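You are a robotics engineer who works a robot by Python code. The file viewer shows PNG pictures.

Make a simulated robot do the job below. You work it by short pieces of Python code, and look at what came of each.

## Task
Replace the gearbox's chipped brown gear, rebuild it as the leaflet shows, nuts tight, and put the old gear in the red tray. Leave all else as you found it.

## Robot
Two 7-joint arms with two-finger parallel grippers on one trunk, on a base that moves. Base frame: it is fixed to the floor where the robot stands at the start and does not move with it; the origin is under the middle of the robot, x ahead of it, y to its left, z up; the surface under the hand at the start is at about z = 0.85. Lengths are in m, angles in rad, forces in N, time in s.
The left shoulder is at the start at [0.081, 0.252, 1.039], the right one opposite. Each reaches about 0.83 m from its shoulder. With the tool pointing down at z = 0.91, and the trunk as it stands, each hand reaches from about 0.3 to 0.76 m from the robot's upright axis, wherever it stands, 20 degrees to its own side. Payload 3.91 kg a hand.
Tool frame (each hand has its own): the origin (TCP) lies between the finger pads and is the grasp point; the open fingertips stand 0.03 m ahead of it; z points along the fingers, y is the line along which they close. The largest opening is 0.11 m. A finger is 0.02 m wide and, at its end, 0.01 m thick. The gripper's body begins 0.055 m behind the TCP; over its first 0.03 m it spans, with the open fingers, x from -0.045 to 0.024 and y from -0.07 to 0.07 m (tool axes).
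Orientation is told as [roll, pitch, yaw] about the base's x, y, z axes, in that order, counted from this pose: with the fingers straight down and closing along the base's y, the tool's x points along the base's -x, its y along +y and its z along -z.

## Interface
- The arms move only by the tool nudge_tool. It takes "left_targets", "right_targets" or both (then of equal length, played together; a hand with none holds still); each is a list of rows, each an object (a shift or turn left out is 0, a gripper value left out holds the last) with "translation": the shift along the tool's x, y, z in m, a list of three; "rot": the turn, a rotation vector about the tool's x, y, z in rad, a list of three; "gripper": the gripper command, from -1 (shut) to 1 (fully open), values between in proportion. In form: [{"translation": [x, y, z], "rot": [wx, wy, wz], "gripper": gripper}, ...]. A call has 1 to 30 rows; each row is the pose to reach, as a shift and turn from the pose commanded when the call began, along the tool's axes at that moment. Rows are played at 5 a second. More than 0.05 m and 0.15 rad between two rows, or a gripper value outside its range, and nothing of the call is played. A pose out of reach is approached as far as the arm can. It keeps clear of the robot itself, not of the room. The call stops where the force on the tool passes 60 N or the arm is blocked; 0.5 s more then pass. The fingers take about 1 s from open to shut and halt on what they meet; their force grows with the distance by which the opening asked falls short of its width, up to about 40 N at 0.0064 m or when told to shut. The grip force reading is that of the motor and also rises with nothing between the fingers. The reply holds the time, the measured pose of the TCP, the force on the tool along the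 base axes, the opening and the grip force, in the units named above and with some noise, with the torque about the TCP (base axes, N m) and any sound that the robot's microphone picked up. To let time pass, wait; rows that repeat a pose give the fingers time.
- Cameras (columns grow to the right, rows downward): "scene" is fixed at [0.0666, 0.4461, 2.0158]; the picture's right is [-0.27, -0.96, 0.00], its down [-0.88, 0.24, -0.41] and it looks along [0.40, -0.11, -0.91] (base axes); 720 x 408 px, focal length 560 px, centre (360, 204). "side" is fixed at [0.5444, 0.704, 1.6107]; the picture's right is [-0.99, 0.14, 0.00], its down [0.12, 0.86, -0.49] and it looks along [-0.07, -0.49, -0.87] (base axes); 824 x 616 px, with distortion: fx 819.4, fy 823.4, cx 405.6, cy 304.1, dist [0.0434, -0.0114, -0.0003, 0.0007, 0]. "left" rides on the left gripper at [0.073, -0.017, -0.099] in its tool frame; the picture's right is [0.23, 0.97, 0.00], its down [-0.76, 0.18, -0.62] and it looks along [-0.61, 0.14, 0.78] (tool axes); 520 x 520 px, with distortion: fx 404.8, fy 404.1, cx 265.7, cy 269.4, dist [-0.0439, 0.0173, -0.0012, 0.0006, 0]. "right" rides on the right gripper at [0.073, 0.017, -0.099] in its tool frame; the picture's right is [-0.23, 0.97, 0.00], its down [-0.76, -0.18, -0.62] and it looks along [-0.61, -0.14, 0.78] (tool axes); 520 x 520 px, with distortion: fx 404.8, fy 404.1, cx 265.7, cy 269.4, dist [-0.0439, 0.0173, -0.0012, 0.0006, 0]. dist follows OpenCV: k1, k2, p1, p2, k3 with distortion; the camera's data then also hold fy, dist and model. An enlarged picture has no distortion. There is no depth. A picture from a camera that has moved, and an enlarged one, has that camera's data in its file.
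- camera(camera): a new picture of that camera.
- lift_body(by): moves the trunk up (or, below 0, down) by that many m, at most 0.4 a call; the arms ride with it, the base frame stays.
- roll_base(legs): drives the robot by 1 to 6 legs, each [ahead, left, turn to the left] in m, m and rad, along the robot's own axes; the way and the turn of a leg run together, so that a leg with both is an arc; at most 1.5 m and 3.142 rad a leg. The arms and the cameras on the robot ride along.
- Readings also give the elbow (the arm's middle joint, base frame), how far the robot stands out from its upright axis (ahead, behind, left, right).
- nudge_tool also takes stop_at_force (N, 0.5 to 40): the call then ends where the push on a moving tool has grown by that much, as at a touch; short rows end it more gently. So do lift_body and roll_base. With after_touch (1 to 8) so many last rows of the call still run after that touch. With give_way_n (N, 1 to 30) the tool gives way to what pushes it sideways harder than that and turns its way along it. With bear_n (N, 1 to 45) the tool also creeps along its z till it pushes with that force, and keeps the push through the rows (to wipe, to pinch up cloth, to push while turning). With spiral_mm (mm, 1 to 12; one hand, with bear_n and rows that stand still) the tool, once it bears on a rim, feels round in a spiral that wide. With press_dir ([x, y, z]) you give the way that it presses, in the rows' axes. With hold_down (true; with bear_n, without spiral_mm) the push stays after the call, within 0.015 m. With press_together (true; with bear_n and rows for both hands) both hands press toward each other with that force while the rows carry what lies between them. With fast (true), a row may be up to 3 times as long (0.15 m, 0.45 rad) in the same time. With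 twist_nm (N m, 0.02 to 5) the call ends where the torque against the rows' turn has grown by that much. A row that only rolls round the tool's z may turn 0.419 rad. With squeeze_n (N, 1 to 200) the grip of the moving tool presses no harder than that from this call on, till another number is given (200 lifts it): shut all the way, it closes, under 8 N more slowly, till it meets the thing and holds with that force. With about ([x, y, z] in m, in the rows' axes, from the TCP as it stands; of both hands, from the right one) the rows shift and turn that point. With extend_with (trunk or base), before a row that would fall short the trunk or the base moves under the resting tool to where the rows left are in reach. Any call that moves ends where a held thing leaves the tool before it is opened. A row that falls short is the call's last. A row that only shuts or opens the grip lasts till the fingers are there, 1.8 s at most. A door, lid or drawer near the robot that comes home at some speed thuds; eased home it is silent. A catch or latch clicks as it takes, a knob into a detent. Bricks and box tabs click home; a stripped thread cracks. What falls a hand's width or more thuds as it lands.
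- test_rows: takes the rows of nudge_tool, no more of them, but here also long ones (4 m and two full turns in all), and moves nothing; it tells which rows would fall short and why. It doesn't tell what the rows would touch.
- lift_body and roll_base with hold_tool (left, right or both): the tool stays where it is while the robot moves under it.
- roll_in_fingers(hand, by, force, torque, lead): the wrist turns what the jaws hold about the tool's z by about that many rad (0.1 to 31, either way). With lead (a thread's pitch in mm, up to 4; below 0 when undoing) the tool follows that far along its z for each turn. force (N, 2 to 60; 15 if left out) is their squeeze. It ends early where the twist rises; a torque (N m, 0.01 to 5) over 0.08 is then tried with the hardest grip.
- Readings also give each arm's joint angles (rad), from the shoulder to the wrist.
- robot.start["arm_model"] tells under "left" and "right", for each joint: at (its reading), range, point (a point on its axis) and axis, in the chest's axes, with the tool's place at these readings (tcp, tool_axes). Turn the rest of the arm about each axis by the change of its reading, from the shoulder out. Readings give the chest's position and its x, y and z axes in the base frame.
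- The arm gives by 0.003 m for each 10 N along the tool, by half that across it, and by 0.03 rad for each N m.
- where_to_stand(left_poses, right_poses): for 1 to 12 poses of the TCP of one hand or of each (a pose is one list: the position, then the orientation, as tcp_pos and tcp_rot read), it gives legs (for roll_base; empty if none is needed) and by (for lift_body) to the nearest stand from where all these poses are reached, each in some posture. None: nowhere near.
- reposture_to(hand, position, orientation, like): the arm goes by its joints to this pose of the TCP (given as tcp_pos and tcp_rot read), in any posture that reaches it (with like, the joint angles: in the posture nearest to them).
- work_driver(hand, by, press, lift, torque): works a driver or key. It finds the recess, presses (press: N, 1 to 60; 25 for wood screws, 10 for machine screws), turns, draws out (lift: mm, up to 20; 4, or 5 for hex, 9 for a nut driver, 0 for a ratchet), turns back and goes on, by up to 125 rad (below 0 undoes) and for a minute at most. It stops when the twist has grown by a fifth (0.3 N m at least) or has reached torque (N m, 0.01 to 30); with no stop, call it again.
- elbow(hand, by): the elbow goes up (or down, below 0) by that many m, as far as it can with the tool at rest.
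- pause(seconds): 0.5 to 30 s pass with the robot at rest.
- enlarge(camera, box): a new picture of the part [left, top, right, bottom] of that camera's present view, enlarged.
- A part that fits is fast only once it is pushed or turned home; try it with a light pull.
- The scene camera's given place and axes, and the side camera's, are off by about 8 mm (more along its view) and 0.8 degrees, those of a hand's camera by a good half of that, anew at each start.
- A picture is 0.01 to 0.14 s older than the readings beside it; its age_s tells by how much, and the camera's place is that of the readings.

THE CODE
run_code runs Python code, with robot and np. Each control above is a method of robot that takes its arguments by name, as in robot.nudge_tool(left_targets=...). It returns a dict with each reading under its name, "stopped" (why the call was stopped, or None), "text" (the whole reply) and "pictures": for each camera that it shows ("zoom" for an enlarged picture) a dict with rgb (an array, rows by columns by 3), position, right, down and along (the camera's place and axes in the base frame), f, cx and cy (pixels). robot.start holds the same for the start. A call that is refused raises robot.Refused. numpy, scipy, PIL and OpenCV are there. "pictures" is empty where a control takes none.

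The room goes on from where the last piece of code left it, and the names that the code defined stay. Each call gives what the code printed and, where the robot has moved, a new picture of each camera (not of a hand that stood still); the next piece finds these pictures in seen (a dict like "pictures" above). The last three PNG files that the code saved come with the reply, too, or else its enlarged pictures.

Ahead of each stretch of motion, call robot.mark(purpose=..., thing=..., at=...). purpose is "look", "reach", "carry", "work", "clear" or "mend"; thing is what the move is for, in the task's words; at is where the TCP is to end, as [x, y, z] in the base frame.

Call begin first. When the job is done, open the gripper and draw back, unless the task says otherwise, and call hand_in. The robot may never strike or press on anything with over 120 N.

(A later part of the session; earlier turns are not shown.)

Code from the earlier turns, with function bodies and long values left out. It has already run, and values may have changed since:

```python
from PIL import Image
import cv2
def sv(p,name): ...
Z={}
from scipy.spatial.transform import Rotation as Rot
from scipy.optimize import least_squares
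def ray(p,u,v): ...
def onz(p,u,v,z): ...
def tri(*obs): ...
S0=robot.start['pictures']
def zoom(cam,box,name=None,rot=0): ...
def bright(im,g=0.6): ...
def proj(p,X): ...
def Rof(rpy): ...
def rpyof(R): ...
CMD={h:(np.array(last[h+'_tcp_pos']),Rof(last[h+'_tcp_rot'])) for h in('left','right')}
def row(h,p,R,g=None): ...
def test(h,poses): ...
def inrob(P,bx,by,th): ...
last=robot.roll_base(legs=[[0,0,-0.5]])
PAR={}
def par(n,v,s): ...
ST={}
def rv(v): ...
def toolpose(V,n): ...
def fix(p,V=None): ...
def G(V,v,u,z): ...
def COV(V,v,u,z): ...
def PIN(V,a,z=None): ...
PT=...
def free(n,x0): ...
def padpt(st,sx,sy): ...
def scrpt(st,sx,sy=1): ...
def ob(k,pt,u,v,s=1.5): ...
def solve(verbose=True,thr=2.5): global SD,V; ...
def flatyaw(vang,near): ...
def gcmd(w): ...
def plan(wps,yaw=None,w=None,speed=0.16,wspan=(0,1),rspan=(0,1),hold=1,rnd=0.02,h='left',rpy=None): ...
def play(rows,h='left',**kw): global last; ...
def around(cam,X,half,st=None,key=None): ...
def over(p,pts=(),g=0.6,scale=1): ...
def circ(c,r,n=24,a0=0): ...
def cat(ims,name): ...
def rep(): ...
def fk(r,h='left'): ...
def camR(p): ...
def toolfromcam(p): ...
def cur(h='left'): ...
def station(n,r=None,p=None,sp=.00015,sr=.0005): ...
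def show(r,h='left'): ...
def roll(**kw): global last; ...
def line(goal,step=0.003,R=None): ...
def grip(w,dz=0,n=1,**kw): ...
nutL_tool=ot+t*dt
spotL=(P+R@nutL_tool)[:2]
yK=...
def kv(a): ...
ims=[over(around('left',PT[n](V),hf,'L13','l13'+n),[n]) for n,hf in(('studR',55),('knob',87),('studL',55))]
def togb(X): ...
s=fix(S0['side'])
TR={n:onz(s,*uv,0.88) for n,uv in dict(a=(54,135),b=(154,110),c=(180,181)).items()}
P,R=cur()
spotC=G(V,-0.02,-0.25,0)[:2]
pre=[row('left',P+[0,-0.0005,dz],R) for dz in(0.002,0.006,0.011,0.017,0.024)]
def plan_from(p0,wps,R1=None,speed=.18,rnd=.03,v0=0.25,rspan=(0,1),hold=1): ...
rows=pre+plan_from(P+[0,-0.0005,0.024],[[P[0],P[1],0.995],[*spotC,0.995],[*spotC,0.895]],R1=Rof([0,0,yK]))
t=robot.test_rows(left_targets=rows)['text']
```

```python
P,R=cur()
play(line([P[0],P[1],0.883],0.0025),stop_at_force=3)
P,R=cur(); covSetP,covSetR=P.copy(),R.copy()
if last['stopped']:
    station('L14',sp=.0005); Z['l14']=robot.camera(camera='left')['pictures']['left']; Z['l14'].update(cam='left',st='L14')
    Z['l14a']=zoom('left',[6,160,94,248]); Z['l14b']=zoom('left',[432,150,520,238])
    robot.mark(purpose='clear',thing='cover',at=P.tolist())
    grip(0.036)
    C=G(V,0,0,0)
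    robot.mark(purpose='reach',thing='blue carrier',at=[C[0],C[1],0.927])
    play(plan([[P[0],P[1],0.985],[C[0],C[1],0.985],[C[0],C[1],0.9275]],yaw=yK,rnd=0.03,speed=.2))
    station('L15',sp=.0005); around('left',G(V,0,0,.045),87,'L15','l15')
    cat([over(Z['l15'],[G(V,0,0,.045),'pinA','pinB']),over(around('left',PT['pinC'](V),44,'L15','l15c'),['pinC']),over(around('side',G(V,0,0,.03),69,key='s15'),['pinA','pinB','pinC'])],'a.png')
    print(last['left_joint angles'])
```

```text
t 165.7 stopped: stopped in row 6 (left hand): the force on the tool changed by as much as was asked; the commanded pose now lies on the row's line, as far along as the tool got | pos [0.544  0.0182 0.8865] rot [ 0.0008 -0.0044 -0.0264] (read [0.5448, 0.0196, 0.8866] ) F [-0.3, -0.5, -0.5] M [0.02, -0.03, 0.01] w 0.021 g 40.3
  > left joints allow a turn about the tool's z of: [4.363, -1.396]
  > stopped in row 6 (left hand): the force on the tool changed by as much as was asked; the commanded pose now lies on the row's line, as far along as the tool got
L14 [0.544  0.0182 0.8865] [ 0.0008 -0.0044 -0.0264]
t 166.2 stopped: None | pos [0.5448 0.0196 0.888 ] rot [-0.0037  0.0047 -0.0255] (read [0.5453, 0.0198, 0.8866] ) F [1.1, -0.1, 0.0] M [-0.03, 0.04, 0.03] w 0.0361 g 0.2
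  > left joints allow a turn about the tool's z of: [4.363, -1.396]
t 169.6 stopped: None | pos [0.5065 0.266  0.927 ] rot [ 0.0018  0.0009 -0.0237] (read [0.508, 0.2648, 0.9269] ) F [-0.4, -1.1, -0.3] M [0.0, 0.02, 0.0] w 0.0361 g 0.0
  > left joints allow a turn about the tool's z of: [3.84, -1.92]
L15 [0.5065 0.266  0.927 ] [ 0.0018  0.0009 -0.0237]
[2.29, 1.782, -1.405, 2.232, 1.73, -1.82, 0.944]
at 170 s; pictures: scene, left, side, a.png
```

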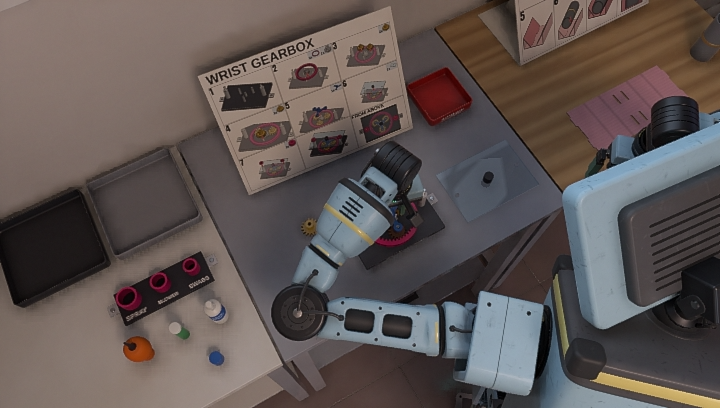

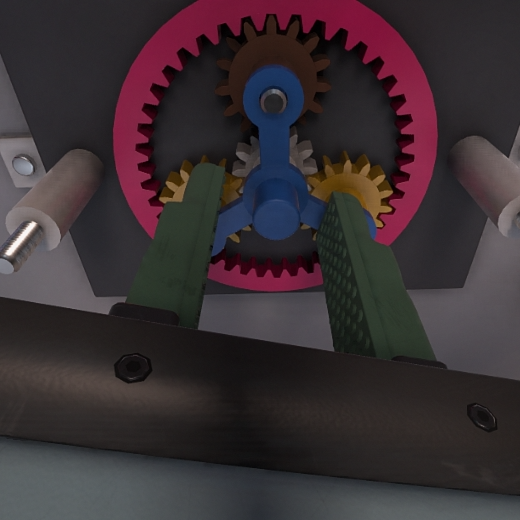

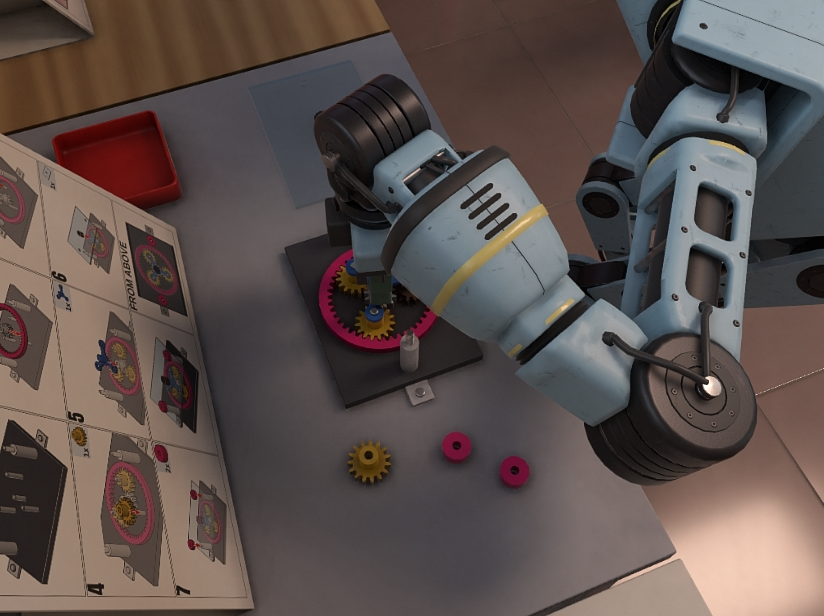

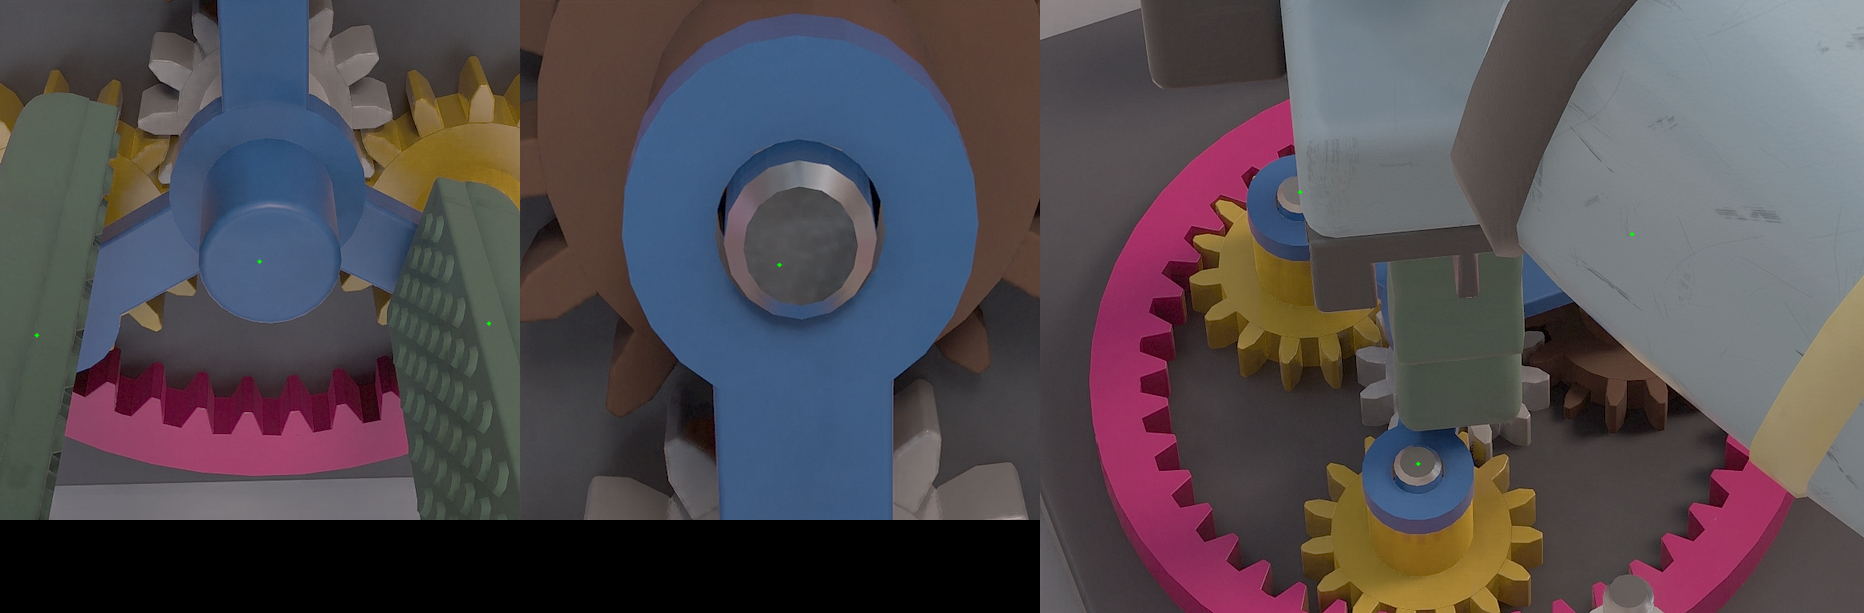

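```python
ob('l15c','pinC',800.5-520,246,1.5)
ims=[over(around('left',PT[n](V),hf,'L15','l15'+n),[n]) for n,hf in(('boltR',44),('b2',44),('b1',44))]
cat(ims,'a.png')
around('left',PIN(V,180,.01),87,'L15','l15old')
def rect(p,c,half=0.03,px=600,g=0.7):
    q=fix(p); s=(np.arange(px)+.5)/px*2*half-half
    X=np.stack([c[0]-s[:,None]+0*s[None,:],c[1]-s[None,:]+0*s[:,None],np.full((px,px),c[2])],-1)   # up = +x, left = +y
    uv=proj(q,X.reshape(-1,3)).reshape(px,px,2).astype(np.float32)
    return cv2.remap(bright(p['rgb'],g),uv[...,0],uv[...,1],cv2.INTER_LINEAR)
def fitteeth(k,tips,c,N=15,z=None):
    q=fix(Z[k])
    def f(x):
        X=np.array([onz(q,*t,x[0] if z is None else z) for t in tips]); d=X[:,:2]-c[:2]-(0 if z is None else x[3:5]); a=np.arctan2(d[:,1],d[:,0])
        return np.r_[np.linalg.norm(d,axis=1)-x[1],np.angle(np.exp(1j*N*(a-x[2])))/N*x[1],1e-3*x[3:5]]*1000
    best=min((least_squares(f,[c[2],.021,a0,0,0]) for a0 in np.arange(4)*2*np.pi/N/4),key=lambda s:s.cost)
    x=best.x; print(k,'z %.4f r %.4f phase %.2f deg'%(x[0] if z is None else z,x[1],np.degrees(x[2])%(360/N)),'off',x[3:5],'rms',np.sqrt(2*best.cost/len(tips)/2).round(3)); return x
zh=PT['newhub'](V)[2]
c=onz(fix(Z['l10newhub']),206,266.5,zh); c[2]=.86
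fitteeth('l10newhub',[(u-1040,v) for u,v in[(1133,190),(1134,133),(1163,84),(1219,57),(1290,60),(1362,93),(1420,146),(1451,206),(1456,264),(1435,312),(1393,343),(1337,350)]],c)
c=onz(fix(Z['l0g']),251,325,zh); c[2]=.86
fitteeth('l0g',[(263,148),(318,161),(366,193),(393,237),(397,283),(377,325),(337,357),(182,345),(143,308),(126,263),(131,217),(160,178),(208,153)],c)
c=onz(fix(Z['si3']),317,416.5,zh); c[2]=.86
fitteeth('si3',[(325,351),(364,360),(394,384),(414,419),(416,457),(399,491),(370,520),(332,533),(294,531),(259,513),(233,484),(223,447),(230,410),(253,378),(287,357)],c)
Image.fromarray(over(Z['l15old'],scale=2)).save('b.png')
```

```text
l10newhub z 0.8593 r 0.0210 phase 19.85 deg off [0. 0.] rms 0.191
l0g z 0.8591 r 0.0209 phase 20.13 deg off [0. 0.] rms 0.154
si3 z 0.8593 r 0.0207 phase 19.38 deg off [0. 0.] rms 0.2
at 170 s; pictures: a.png, b.png
```

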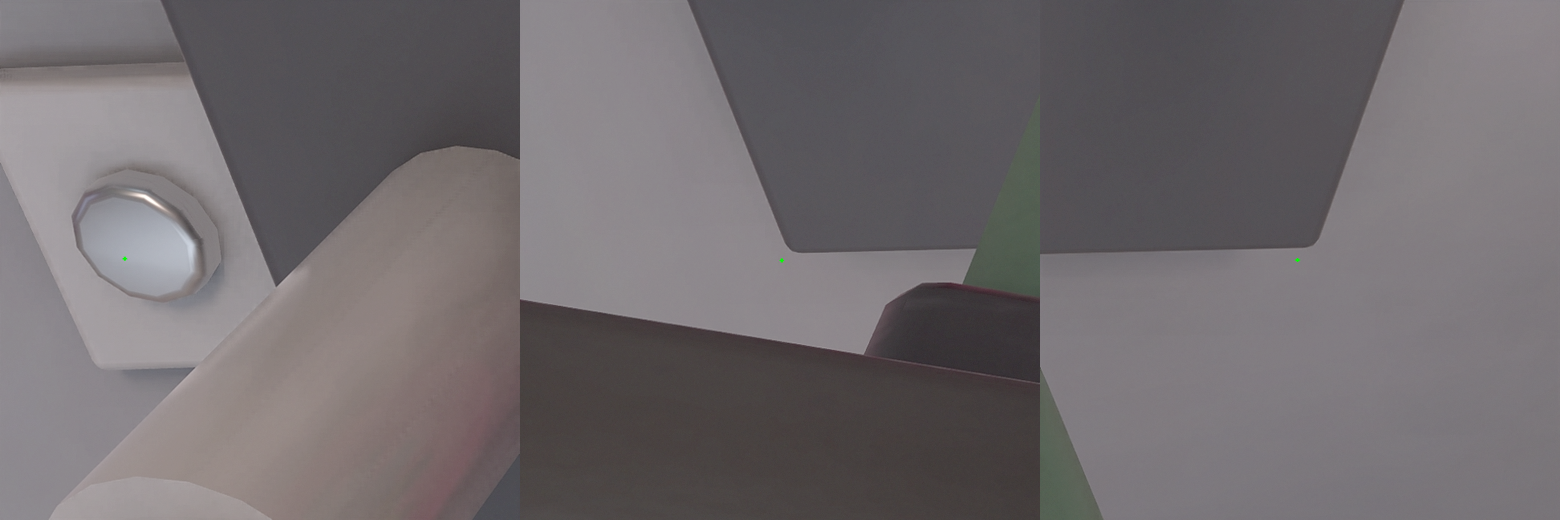

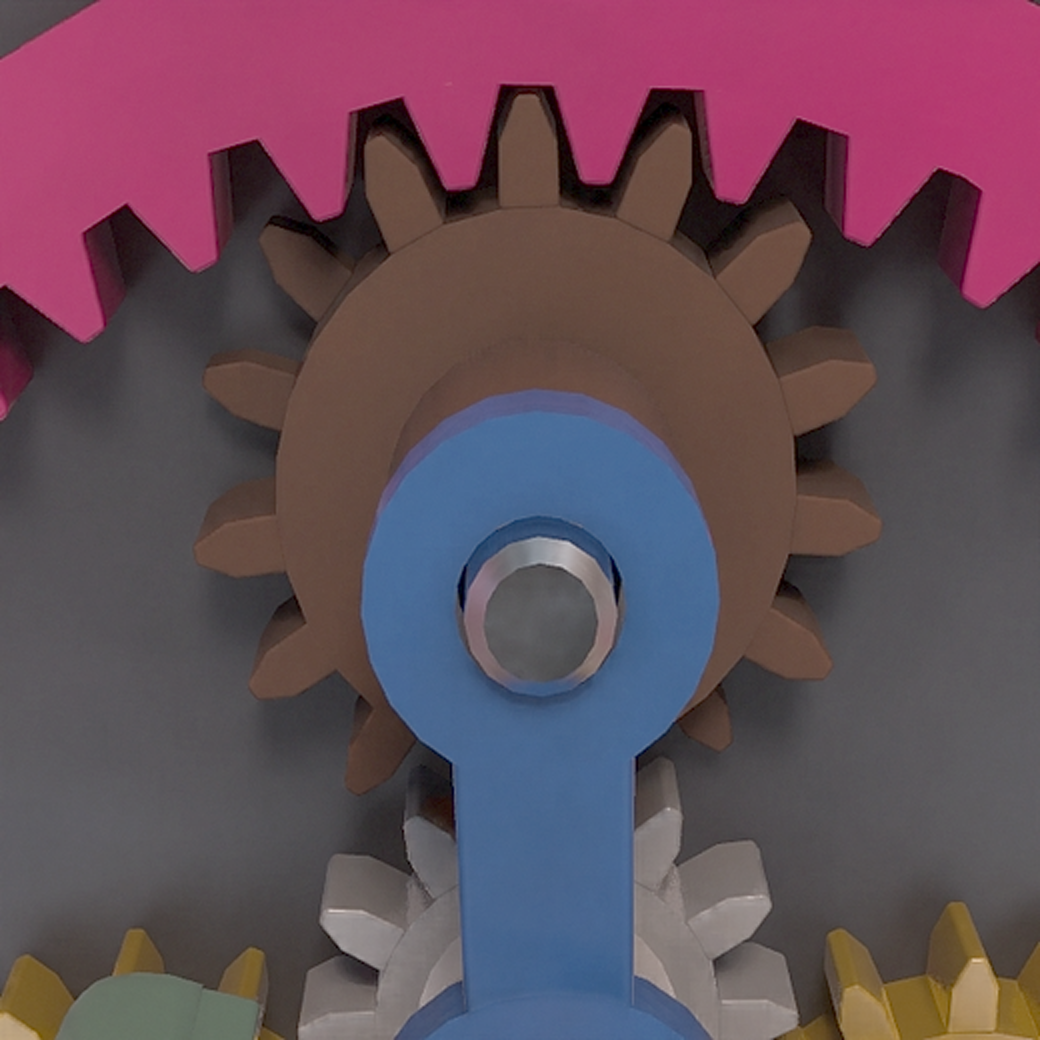

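```python
ob('l15boltR','boltR',138,245,2.5); ob('l15b2','b2',792-520,251,2); ob('l15b1','b1',1316-1040,245,2)
for k in PAR:
    if k.startswith('sp_L'): PAR[k][2][:]=0.0006
    if k.startswith('sr_L'): PAR[k][2][:]=0.001
solve(False); rep(); print(V['sp_L15'],V['sr_L15'])
old=fitteeth('l15old',[(u/2,v/2) for u,v in[(526,94),(681,127),(806,229),(875,374),(880,526),(827,671),(720,750),(355,791),(253,691),(194,553),(204,381),(264,232),(374,138)]],PIN(V,180,.009))
Pt,Rt,w=toolpose(V,'L15'); print('centre in tool',Rt.T@(G(V,0,0,.045)-Pt), 'hub seen',onz(fix(Z['l15']),270,262,V['zb'][0]+.046)-G(V,0,0,.046))
P,R=cur(); CMD['left']=(P,R); d=G(V,0,0,0)-Pt; d[2]=0; print(d)
play([row('left',P+d*0.7,R,-1)])
station('L16',sp=.0006,sr=.001); around('left',G(V,0,0,.045),87,'L16','l16'); around('left',PT['pinC'](V),44,'L16','l16c')
carP,carR=cur()
cat([over(Z['l16'],[G(V,0,0,.045),'pinA','pinB']),over(Z['l16c'],['pinC'])],'a.png')
```

```text
rms 0.5494551554382264
gb [0.5073 0.2661 0.2386] +- [0.0002 0.0002 0.0013]
zb [0.8609] +- [0.0011]
du [0.0823] +- [0.0001]
zstud [0.0688] +- [0.0003]
znut [0.0707] +- [0.0003]
zc [0.0534] +- [0.0003]
zknob [0.0738] +- [0.0003]
zpin [0.0339] +- [0.0002]
zhub [0.0144] +- [0.0003]
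cp_left [-0.0018  0.0019  0.0043] +- [0.0002 0.0006 0.0009]
cr_left [ 0.0028 -0.005  -0.0029] +- [0.0012 0.0011 0.0011]
pad [0.0098 0.0009 0.0299] +- [0.0001 0.0001 0.001 ]
studL [0.4878 0.3461 0.9296]
studR [0.5267 0.1862 0.9296]
knob [0.5072 0.2662 0.9347]
pinC [0.4744 0.2581 0.8948]
newhub [0.5397 0.4404 0.8753]
[ 0.001  -0.0009  0.0003] [ 0.0001 -0.0006 -0.0008]
l15old z 0.8694 r 0.0210 phase 1.38 deg off [0. 0.] rms 0.419
centre in tool [0.0003 0.0009 0.0214] hub seen [0.0006 0.0002 0.    ]
[-0.0002  0.001   0.    ]
t 170.3 stopped: None | pos [0.5084 0.2663 0.9272] rot [ 0.0044 -0.0002 -0.024 ] (read [0.5069, 0.2655, 0.9258] ) F [-0.2, -0.4, 0.4] M [0.0, 0.03, -0.01] w 0.0143 g 40.0
  > left joints allow a turn about the tool's z of: [3.84, -1.92]
L16 [0.5084 0.2663 0.9272] [ 0.0044 -0.0002 -0.024 ]
at 170 s; pictures: scene, left, side, a.png
```

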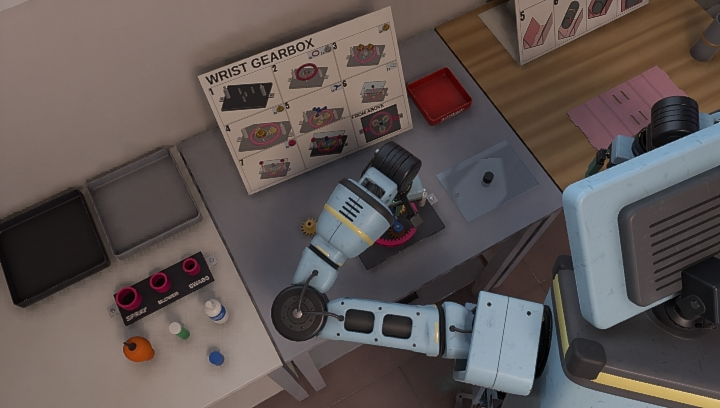

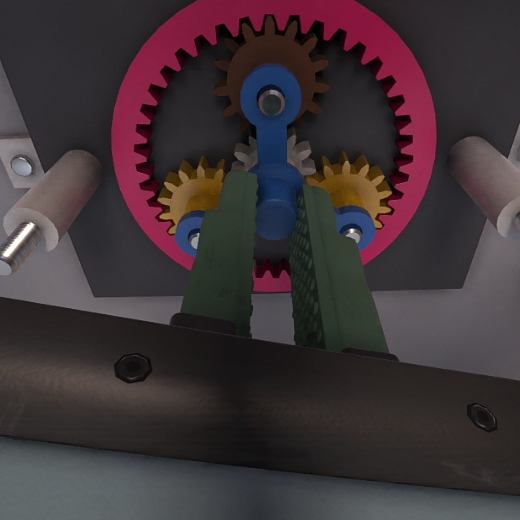

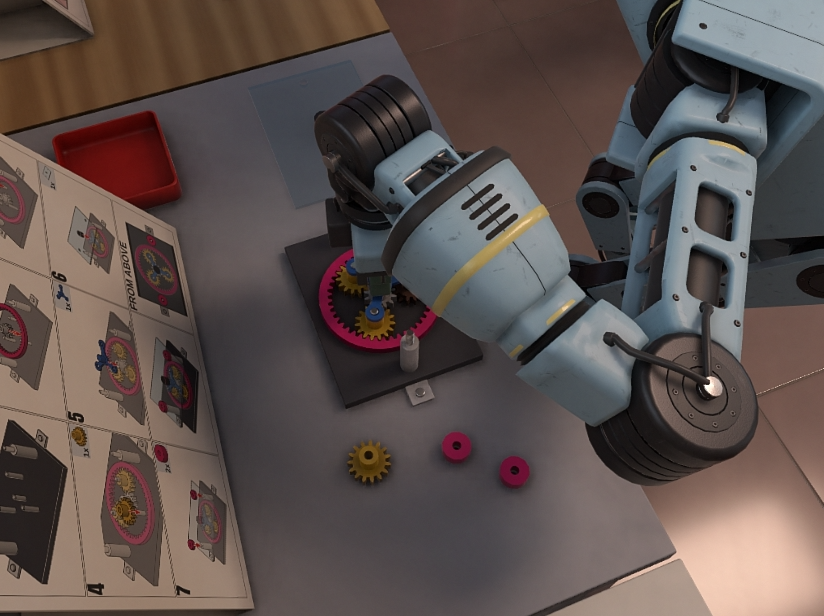

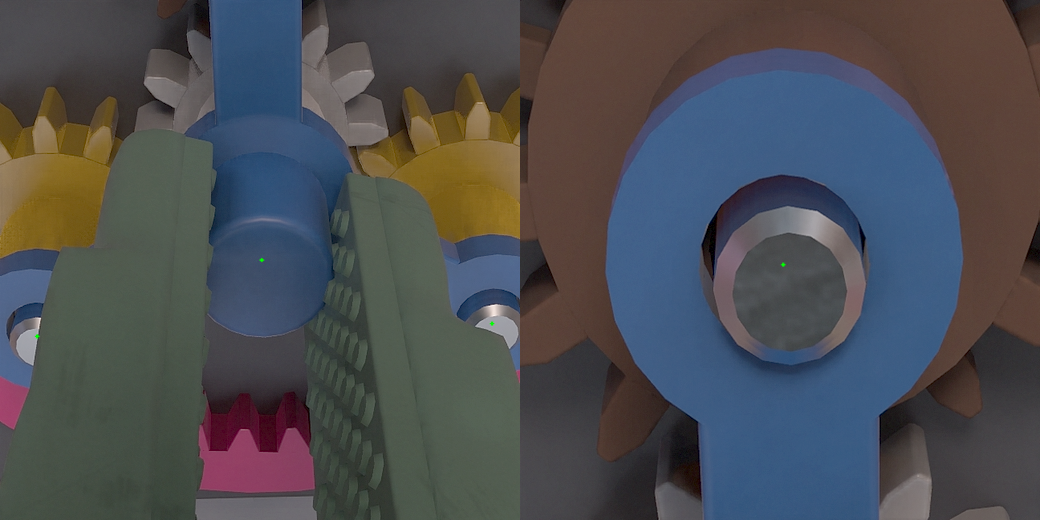

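```python
def camtool(): return toolfromcam(robot.camera(camera='left')['pictures']['left'])
def cur(h='left'):
    E=[camtool(),(np.array(last['left_tcp_pos']),Rof(last['left_tcp_rot'])),fk(last)]
    return np.mean([e[0] for e in E],0),Rot.from_matrix([e[1] for e in E]).mean().as_matrix()
def station(n,sp=.0007,sr=.001):
    P,R=camtool(); Pm,Rm=cur()
    ST[n]=(P,R,last['left_gripper_width']); dr=Rot.from_matrix(Rm@R.T).as_rotvec()
    par('sp_'+n,Pm-P,sp); par('sr_'+n,dr,sr); V['sp_'+n]=Pm-P; V['sr_'+n]=dr
ob('l16c','pinC',790-520,292,1.5)
P,R=cur(); CMD['left']=(P,R); carP,carR=P,R; print(P,rpyof(R))
spotK=G(V,0.135,0.08,0)[:2]; print(spotK)
pre=[row('left',P+[0,0,dz],R) for dz in(0.0015,0.004,0.008,0.014)]
rows=pre+plan_from(P+[0,0,0.014],[[P[0],P[1],0.985],[*spotK,0.985],[*spotK,0.899]],R1=Rof([0,0,yK]),speed=.16)
t=robot.test_rows(left_targets=rows)['text']; print(len(rows),t)
if 'every row' in t:
    robot.mark(purpose='carry',thing='blue carrier',at=[*spotK,0.891])
    play(rows)
    if not last['stopped']:
        P,R=cur(); play(line([P[0],P[1],0.886],0.0025),stop_at_force=3)
        station('L17'); Z['l17']=zoom('left',[160,50,390,280]); Z['l17']['st']='L17'; cat([over(Z['l17'],scale=2)],'a.png')
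```

```text
[0.5074 0.2659 0.9263] [ 0.004   0.     -0.0243]
[0.6195 0.3758]
18 every row is in reach
t 174.0 stopped: None | pos [0.6201 0.3757 0.9   ] rot [ 0.003   0.0009 -0.0239] (read [0.6199, 0.3762, 0.9003] ) F [1.1, 0.0, -0.3] M [0.0, 0.01, 0.0] w 0.0143 g 40.1
  > left joints allow a turn about the tool's z of: [3.316, -2.443]
t 175.8 stopped: stopped in row 6 (left hand): the force on the tool changed by as much as was asked; the commanded pose now lies on the row's line, as far along as the tool got | pos [0.6193 0.3751 0.889 ] rot [ 0.0029 -0.0002 -0.0242] (read [0.6195, 0.3757, 0.8889] ) F [0.3, -0.2, 0.2] M [-0.04, 0.0, -0.01] w 0.0143 g 39.5
  > left joints allow a turn about the tool's z of: [3.316, -2.443]
  > stopped in row 6 (left hand): the force on the tool changed by as much as was asked; the commanded pose now lies on the row's line, as far along as the tool got
at 176 s; pictures: scene, left, side, a.png
```

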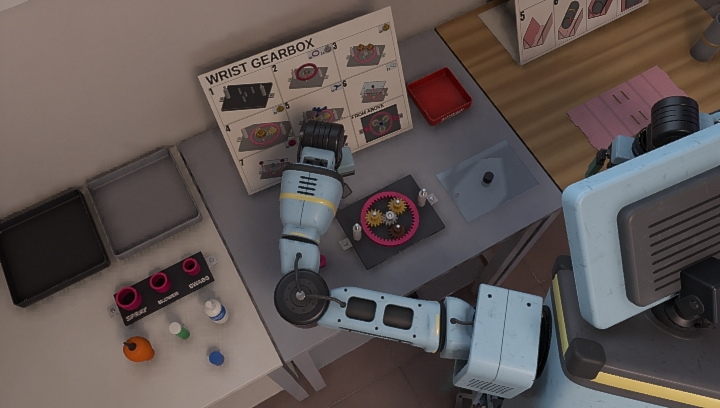

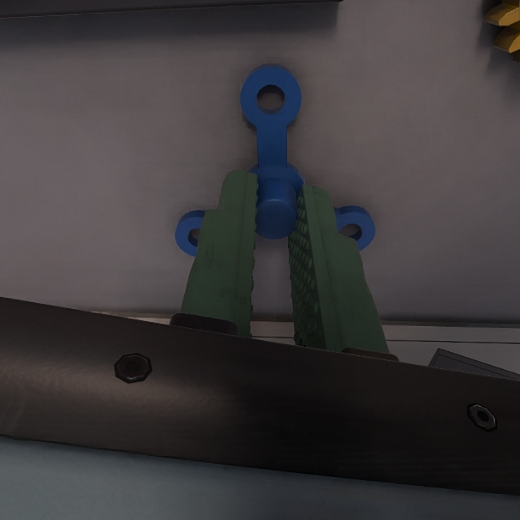

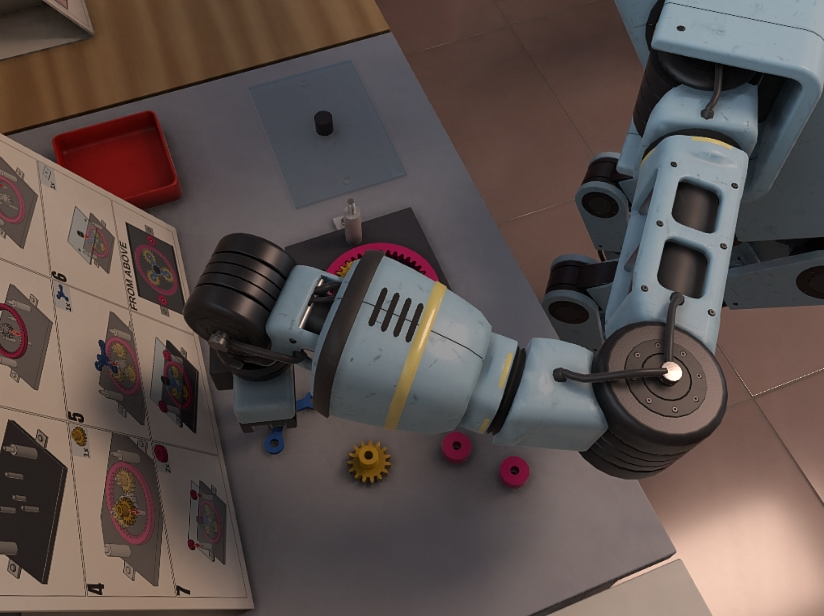

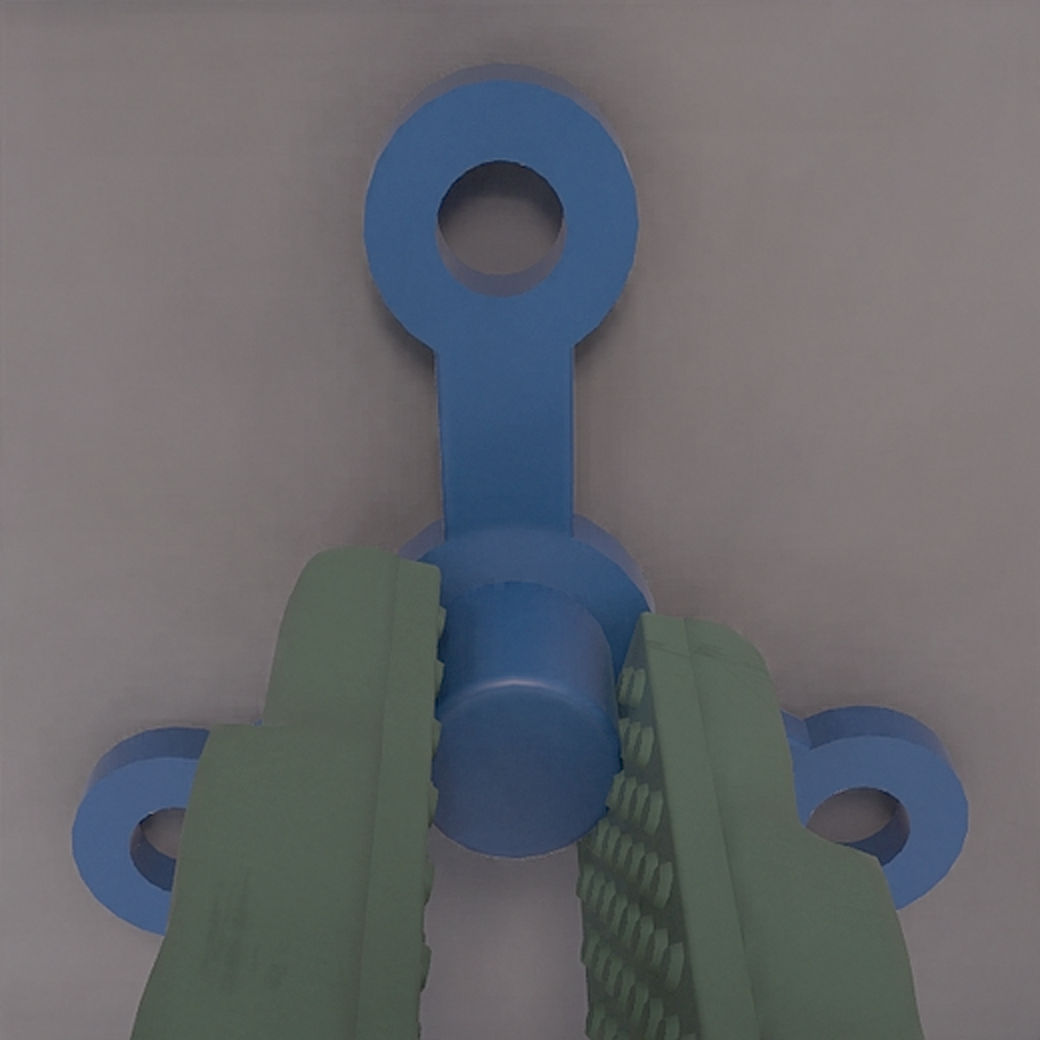

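```python
z=around('scene',G(V,0,0,.02),60,key='sc_open'); imsc=over(z,['pinA','pinB','pinC'],scale=1.5)
P,R=cur(); carSetP,carSetR=P,R
robot.mark(purpose='clear',thing='blue carrier',at=P.tolist())
grip(0.032)
station('L18'); Z['l18']=zoom('left',[160,50,390,280]); Z['l18']['st']='L18'
C=PT['pinC'](V)
robot.mark(purpose='reach',thing='chipped brown gear',at=[C[0],C[1],0.904])
play(plan([[P[0],P[1],0.985],[C[0],C[1],0.98],[C[0],C[1],0.904]],yaw=yK,rnd=0.025,speed=.18))
station('L19'); around('left',PIN(V,180,.02),87,'L19','l19')
cat([over(Z['l19'],['pinC']),imsc],'a.png'); print(last['left_joint angles'])
```

```text
t 176.4 stopped: None | pos [0.6195 0.3759 0.8887] rot [-0.0053  0.0013 -0.0236] (read [0.6196, 0.3761, 0.8888] ) F [0.6, 0.8, 0.0] M [0.0, 0.02, 0.03] w 0.0321 g 0.0
  > left joints allow a turn about the tool's z of: [3.316, -2.443]
t 179.7 stopped: None | pos [0.4737 0.2569 0.9038] rot [ 0.0016 -0.0022 -0.0245] (read [0.4734, 0.2573, 0.9042] ) F [1.1, 0.0, -0.1] M [0.01, 0.05, 0.01] w 0.0321 g 0.0
  > left joints allow a turn about the tool's z of: [4.014, -1.92]
[2.175, 1.859, -1.354, 2.372, 1.731, -1.731, 1.002]
at 180 s; pictures: scene, left, side, a.png
```

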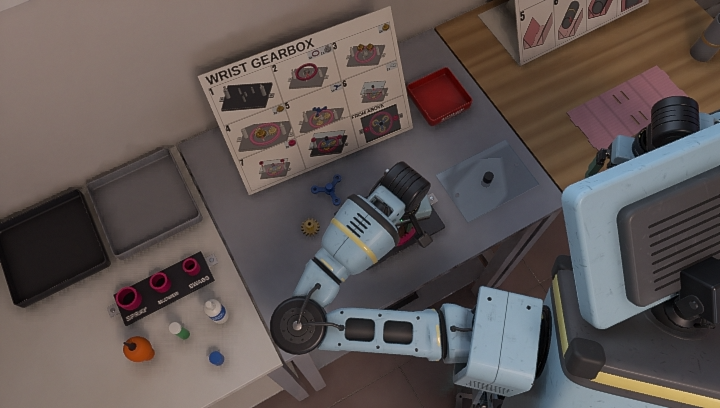

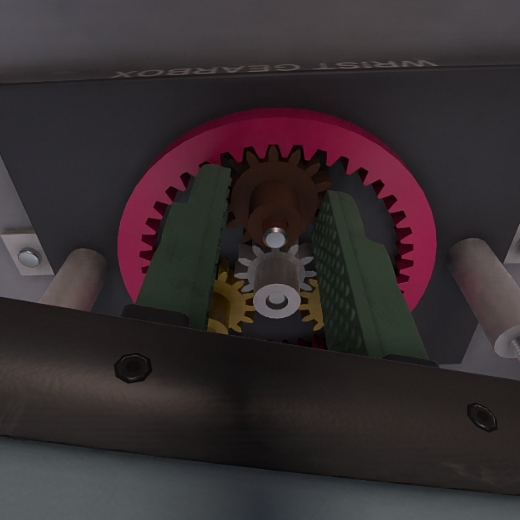

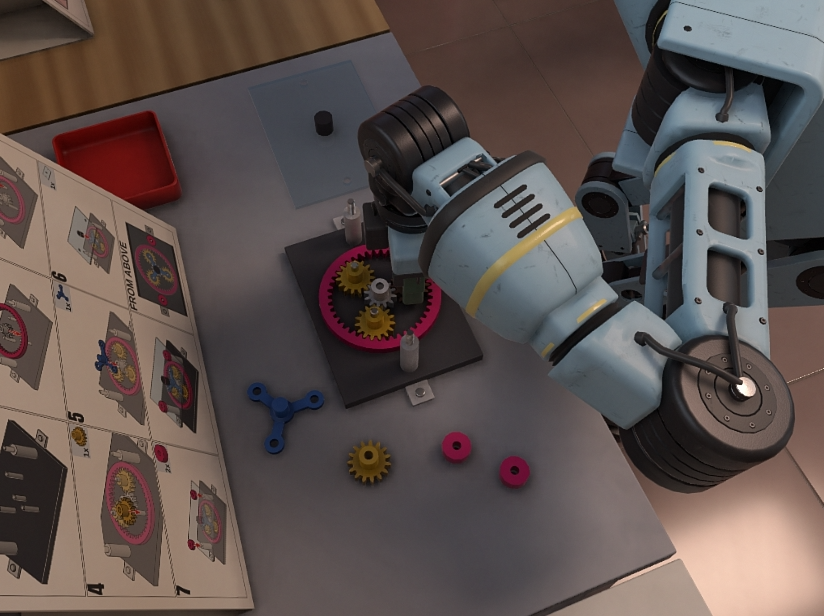

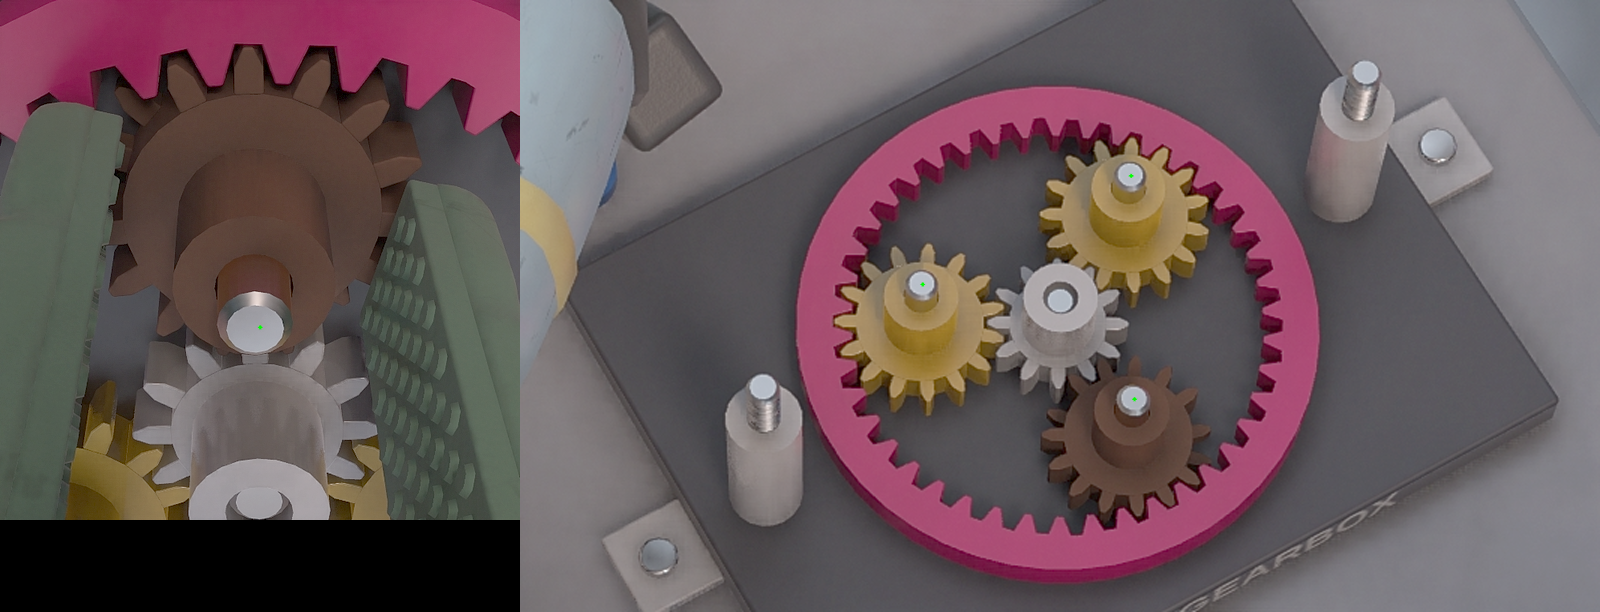

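```python
ob('l19','pinC',255,329,1)
grip(None)
station('L20'); around('left',PIN(V,180,.024),100,'L20','l20'); around('left',PT['boltR'](V),44,'L20','l20b')
Z['l20full']=robot.camera(camera='left')['pictures']['left']; Z['l20full'].update(cam='left',st='L20')
P,R=cur(); CMD['left']=(P,R); gearP,gearR=P,R
spotT=np.array([0.768,0.043])
pre=[row('left',P+[0,0,dz],R) for dz in(0.0015,0.005,0.010,0.017,0.027,0.040)]
rows=pre+plan_from(P+[0,0,0.04],[[P[0],P[1],1.0],[*spotT,0.99],[*spotT,0.906]],R1=Rof([0,0,-0.15]),speed=.2,rspan=(.1,.8),v0=.5)
t=robot.test_rows(left_targets=rows)['text']; print(len(rows),t)
if 'every row' in t and 0.014<last['left_gripper_width']<0.02:
    robot.mark(purpose='carry',thing='chipped brown gear',at=[*spotT,0.896])
    play(rows); print(last['left_joint angles'])
cat([over(Z['l20'],['pinC']),over(Z['l20b'],['boltR']),over(around('scene',[*spotT,.88],90)),],'e.png')
```

```text
t 180.5 stopped: None | pos [0.4737 0.2572 0.9039] rot [ 0.0015 -0.0022 -0.0239] (read [0.4735, 0.2575, 0.9043] ) F [-0.1, 1.6, 0.6] M [-0.03, -0.02, 0.0] w 0.017 g 40.2
  > left joints allow a turn about the tool's z of: [4.014, -1.92]
26 every row is in reach
t 185.8 stopped: None | pos [0.7706 0.0438 0.9058] rot [-0.0017  0.0009 -0.1445] (read [0.7712, 0.0444, 0.906] ) F [-0.2, -0.9, -0.8] M [-0.02, -0.01, -0.03] w 0.017 g 40.3
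  > left joints allow a turn about the tool's z of: [3.491, -2.443]
[2.218, 0.719, -1.454, 0.948, 1.517, -1.719, 0.585]
at 186 s; pictures: scene, left, side, e.png
```

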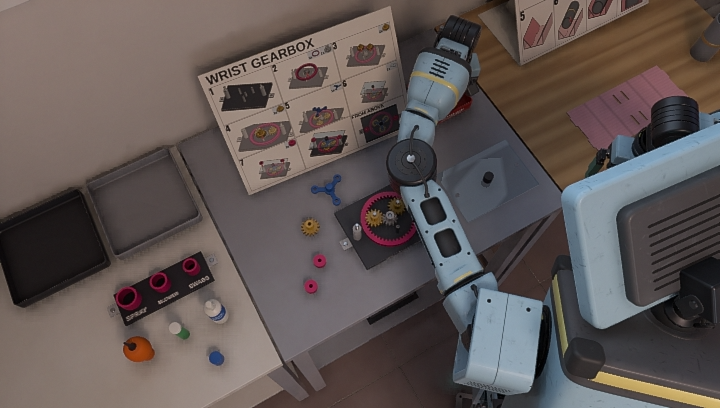

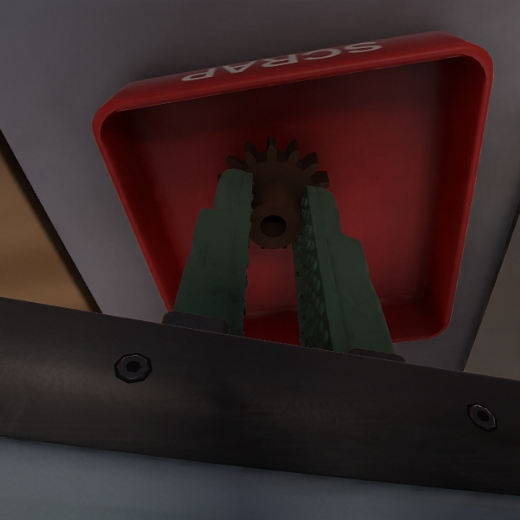

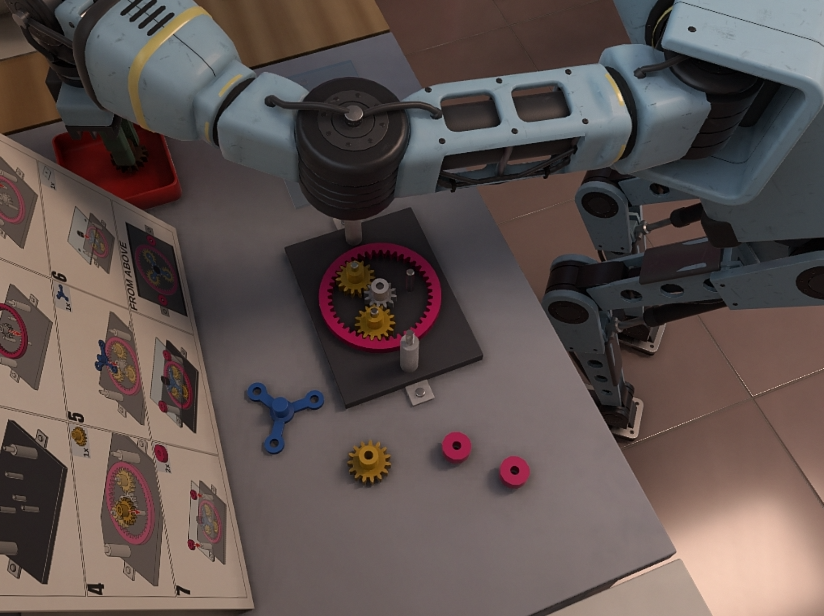

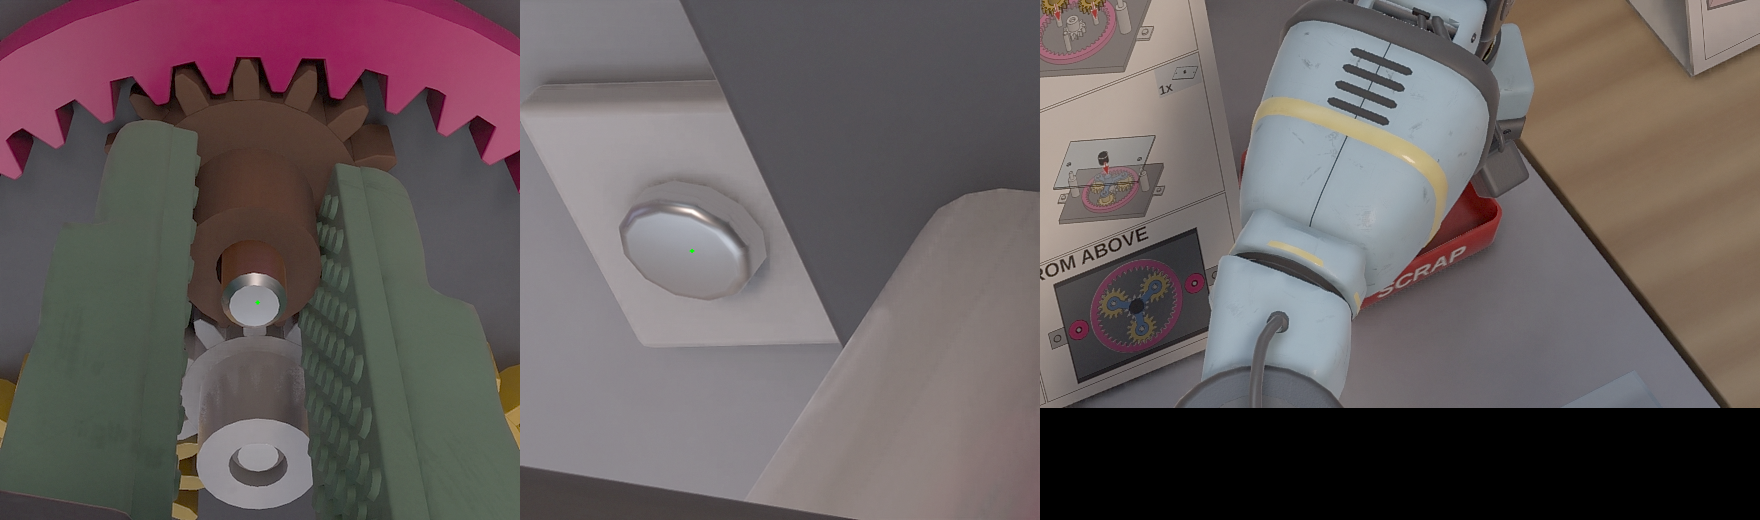

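```python
ob('l20','pinC',254,305,1); ob('l20b','boltR',685-520,252,3)
ims=[over(around('side',G(V,-0.01,0,.01),69,key='s21'),['pinA','pinB','pinC'])]
P,R=cur(); play(line([P[0],P[1],0.890],0.0027),stop_at_force=3)
if last['stopped']:
    P,R=cur()
    robot.mark(purpose='clear',thing='chipped brown gear',at=P.tolist())
    grip(0.033)
    N=PT['newhub'](V); yN=yK-np.radians(5.6)
    robot.mark(purpose='reach',thing='new gear',at=[N[0],N[1],0.894])
    rows=plan([[P[0],P[1],0.99],[0.63,0.17,0.995],[N[0],N[1],0.98],[N[0],N[1],0.915]],yaw=yN,rnd=0.05,speed=.22)
    print(len(rows),robot.test_rows(left_targets=rows)['text'])
    play(rows)
    station('L22'); ims.append(over(around('left',N,87,'L22','l22'),['newhub']))
cat(ims,'f.png')
```

```text
t 187.6 stopped: stopped in row 6 (left hand): the force on the tool changed by as much as was asked; the commanded pose now lies on the row's line, as far along as the tool got | pos [0.7698 0.0438 0.8952] rot [-0.0008  0.0004 -0.146 ] (read [0.7698, 0.0444, 0.8951] ) F [0.3, 0.3, -0.2] M [0.03, -0.05, 0.0] w 0.017 g 39.9
  > left joints allow a turn about the tool's z of: [3.491, -2.443]
  > stopped in row 6 (left hand): the force on the tool changed by as much as was asked; the commanded pose now lies on the row's line, as far along as the tool got
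t 188.2 stopped: None | pos [0.7698 0.0442 0.8951] rot [-0.0008  0.0003 -0.1454] (read [0.7697, 0.0444, 0.895] ) F [0.2, -0.5, -1.4] M [-0.02, 0.0, 0.01] w 0.0332 g 0.1
  > left joints allow a turn about the tool's z of: [3.491, -2.443]
22 every row is in reach
t 192.6 stopped: None | pos [0.5396 0.4405 0.9161] rot [-0.0011 -0.0022 -0.1278] (read [0.5397, 0.4416, 0.9155] ) F [-0.1, 0.1, -1.5] M [0.01, 0.0, -0.03] w 0.0332 g 0.1
  > left joints allow a turn about the tool's z of: [3.142, -2.793]
at 193 s; pictures: scene, left, side, f.png
```

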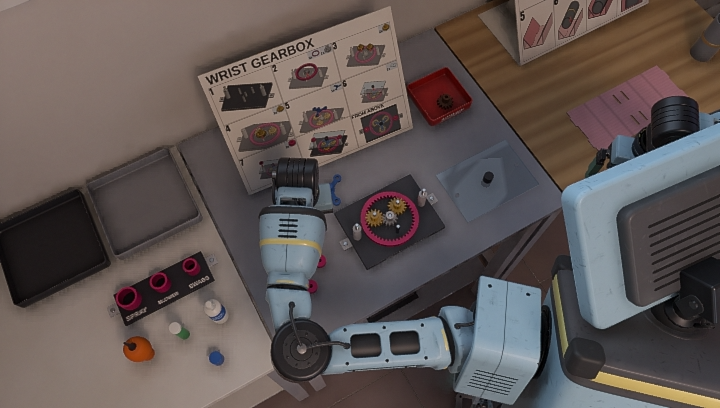

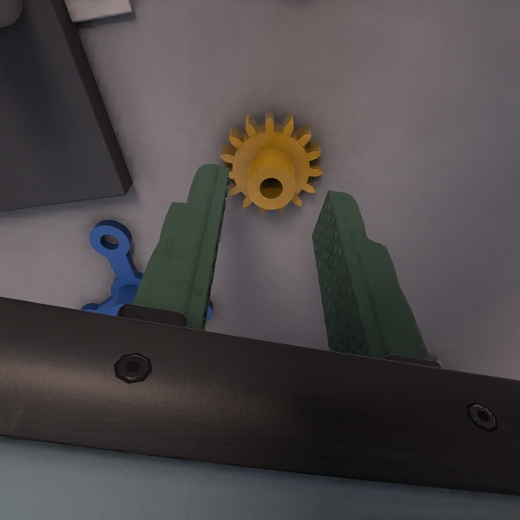

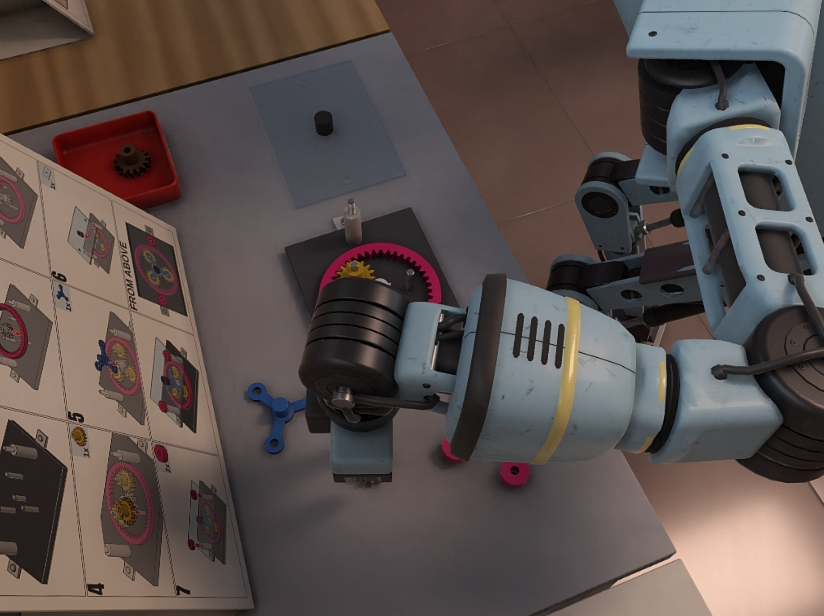

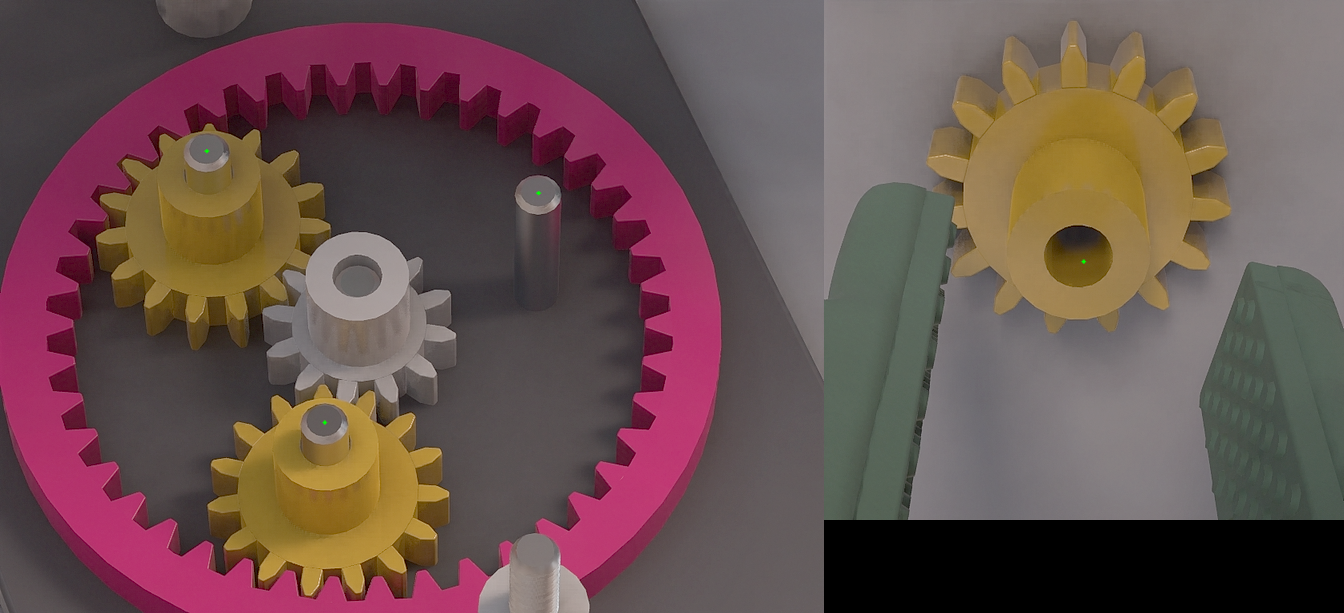

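```python
ob('l22','newhub',1078-824,256,1)
solve(False)
Pt,Rt,w=toolpose(V,'L22'); N=PT['newhub'](V); print('hub in tool',Rt.T@(N-Pt),rpyof(Rt))
P,R=cur(); goal=P+(np.r_[N[:2],N[2]+0.0185]-Pt)
rows=plan([goal],yaw=yN,speed=.07); rows[-1]=dict(rows[-1]); rows.append(dict(rows[-1],gripper=-1))
play(rows)
station('L23'); Z['l23']=zoom('left',[174,115,374,315]); Z['l23']['st']='L23'
cat([over(Z['l23'],['newhub'],scale=2)],'a.png')
```

```text
rms 0.5413470250925072
hub in tool [ 0.0004 -0.0008  0.0409] [-0.001  -0.0022 -0.1278]
t 194.0 stopped: None | pos [0.539  0.4415 0.893 ] rot [-0.0005 -0.0014 -0.1187] (read [0.5394, 0.4423, 0.8923] ) F [0.5, -0.4, 0.1] M [-0.01, 0.0, 0.0] w 0.0166 g 40.3
  > left joints allow a turn about the tool's z of: [3.142, -2.793]
at 194 s; pictures: scene, left, side, a.png
```

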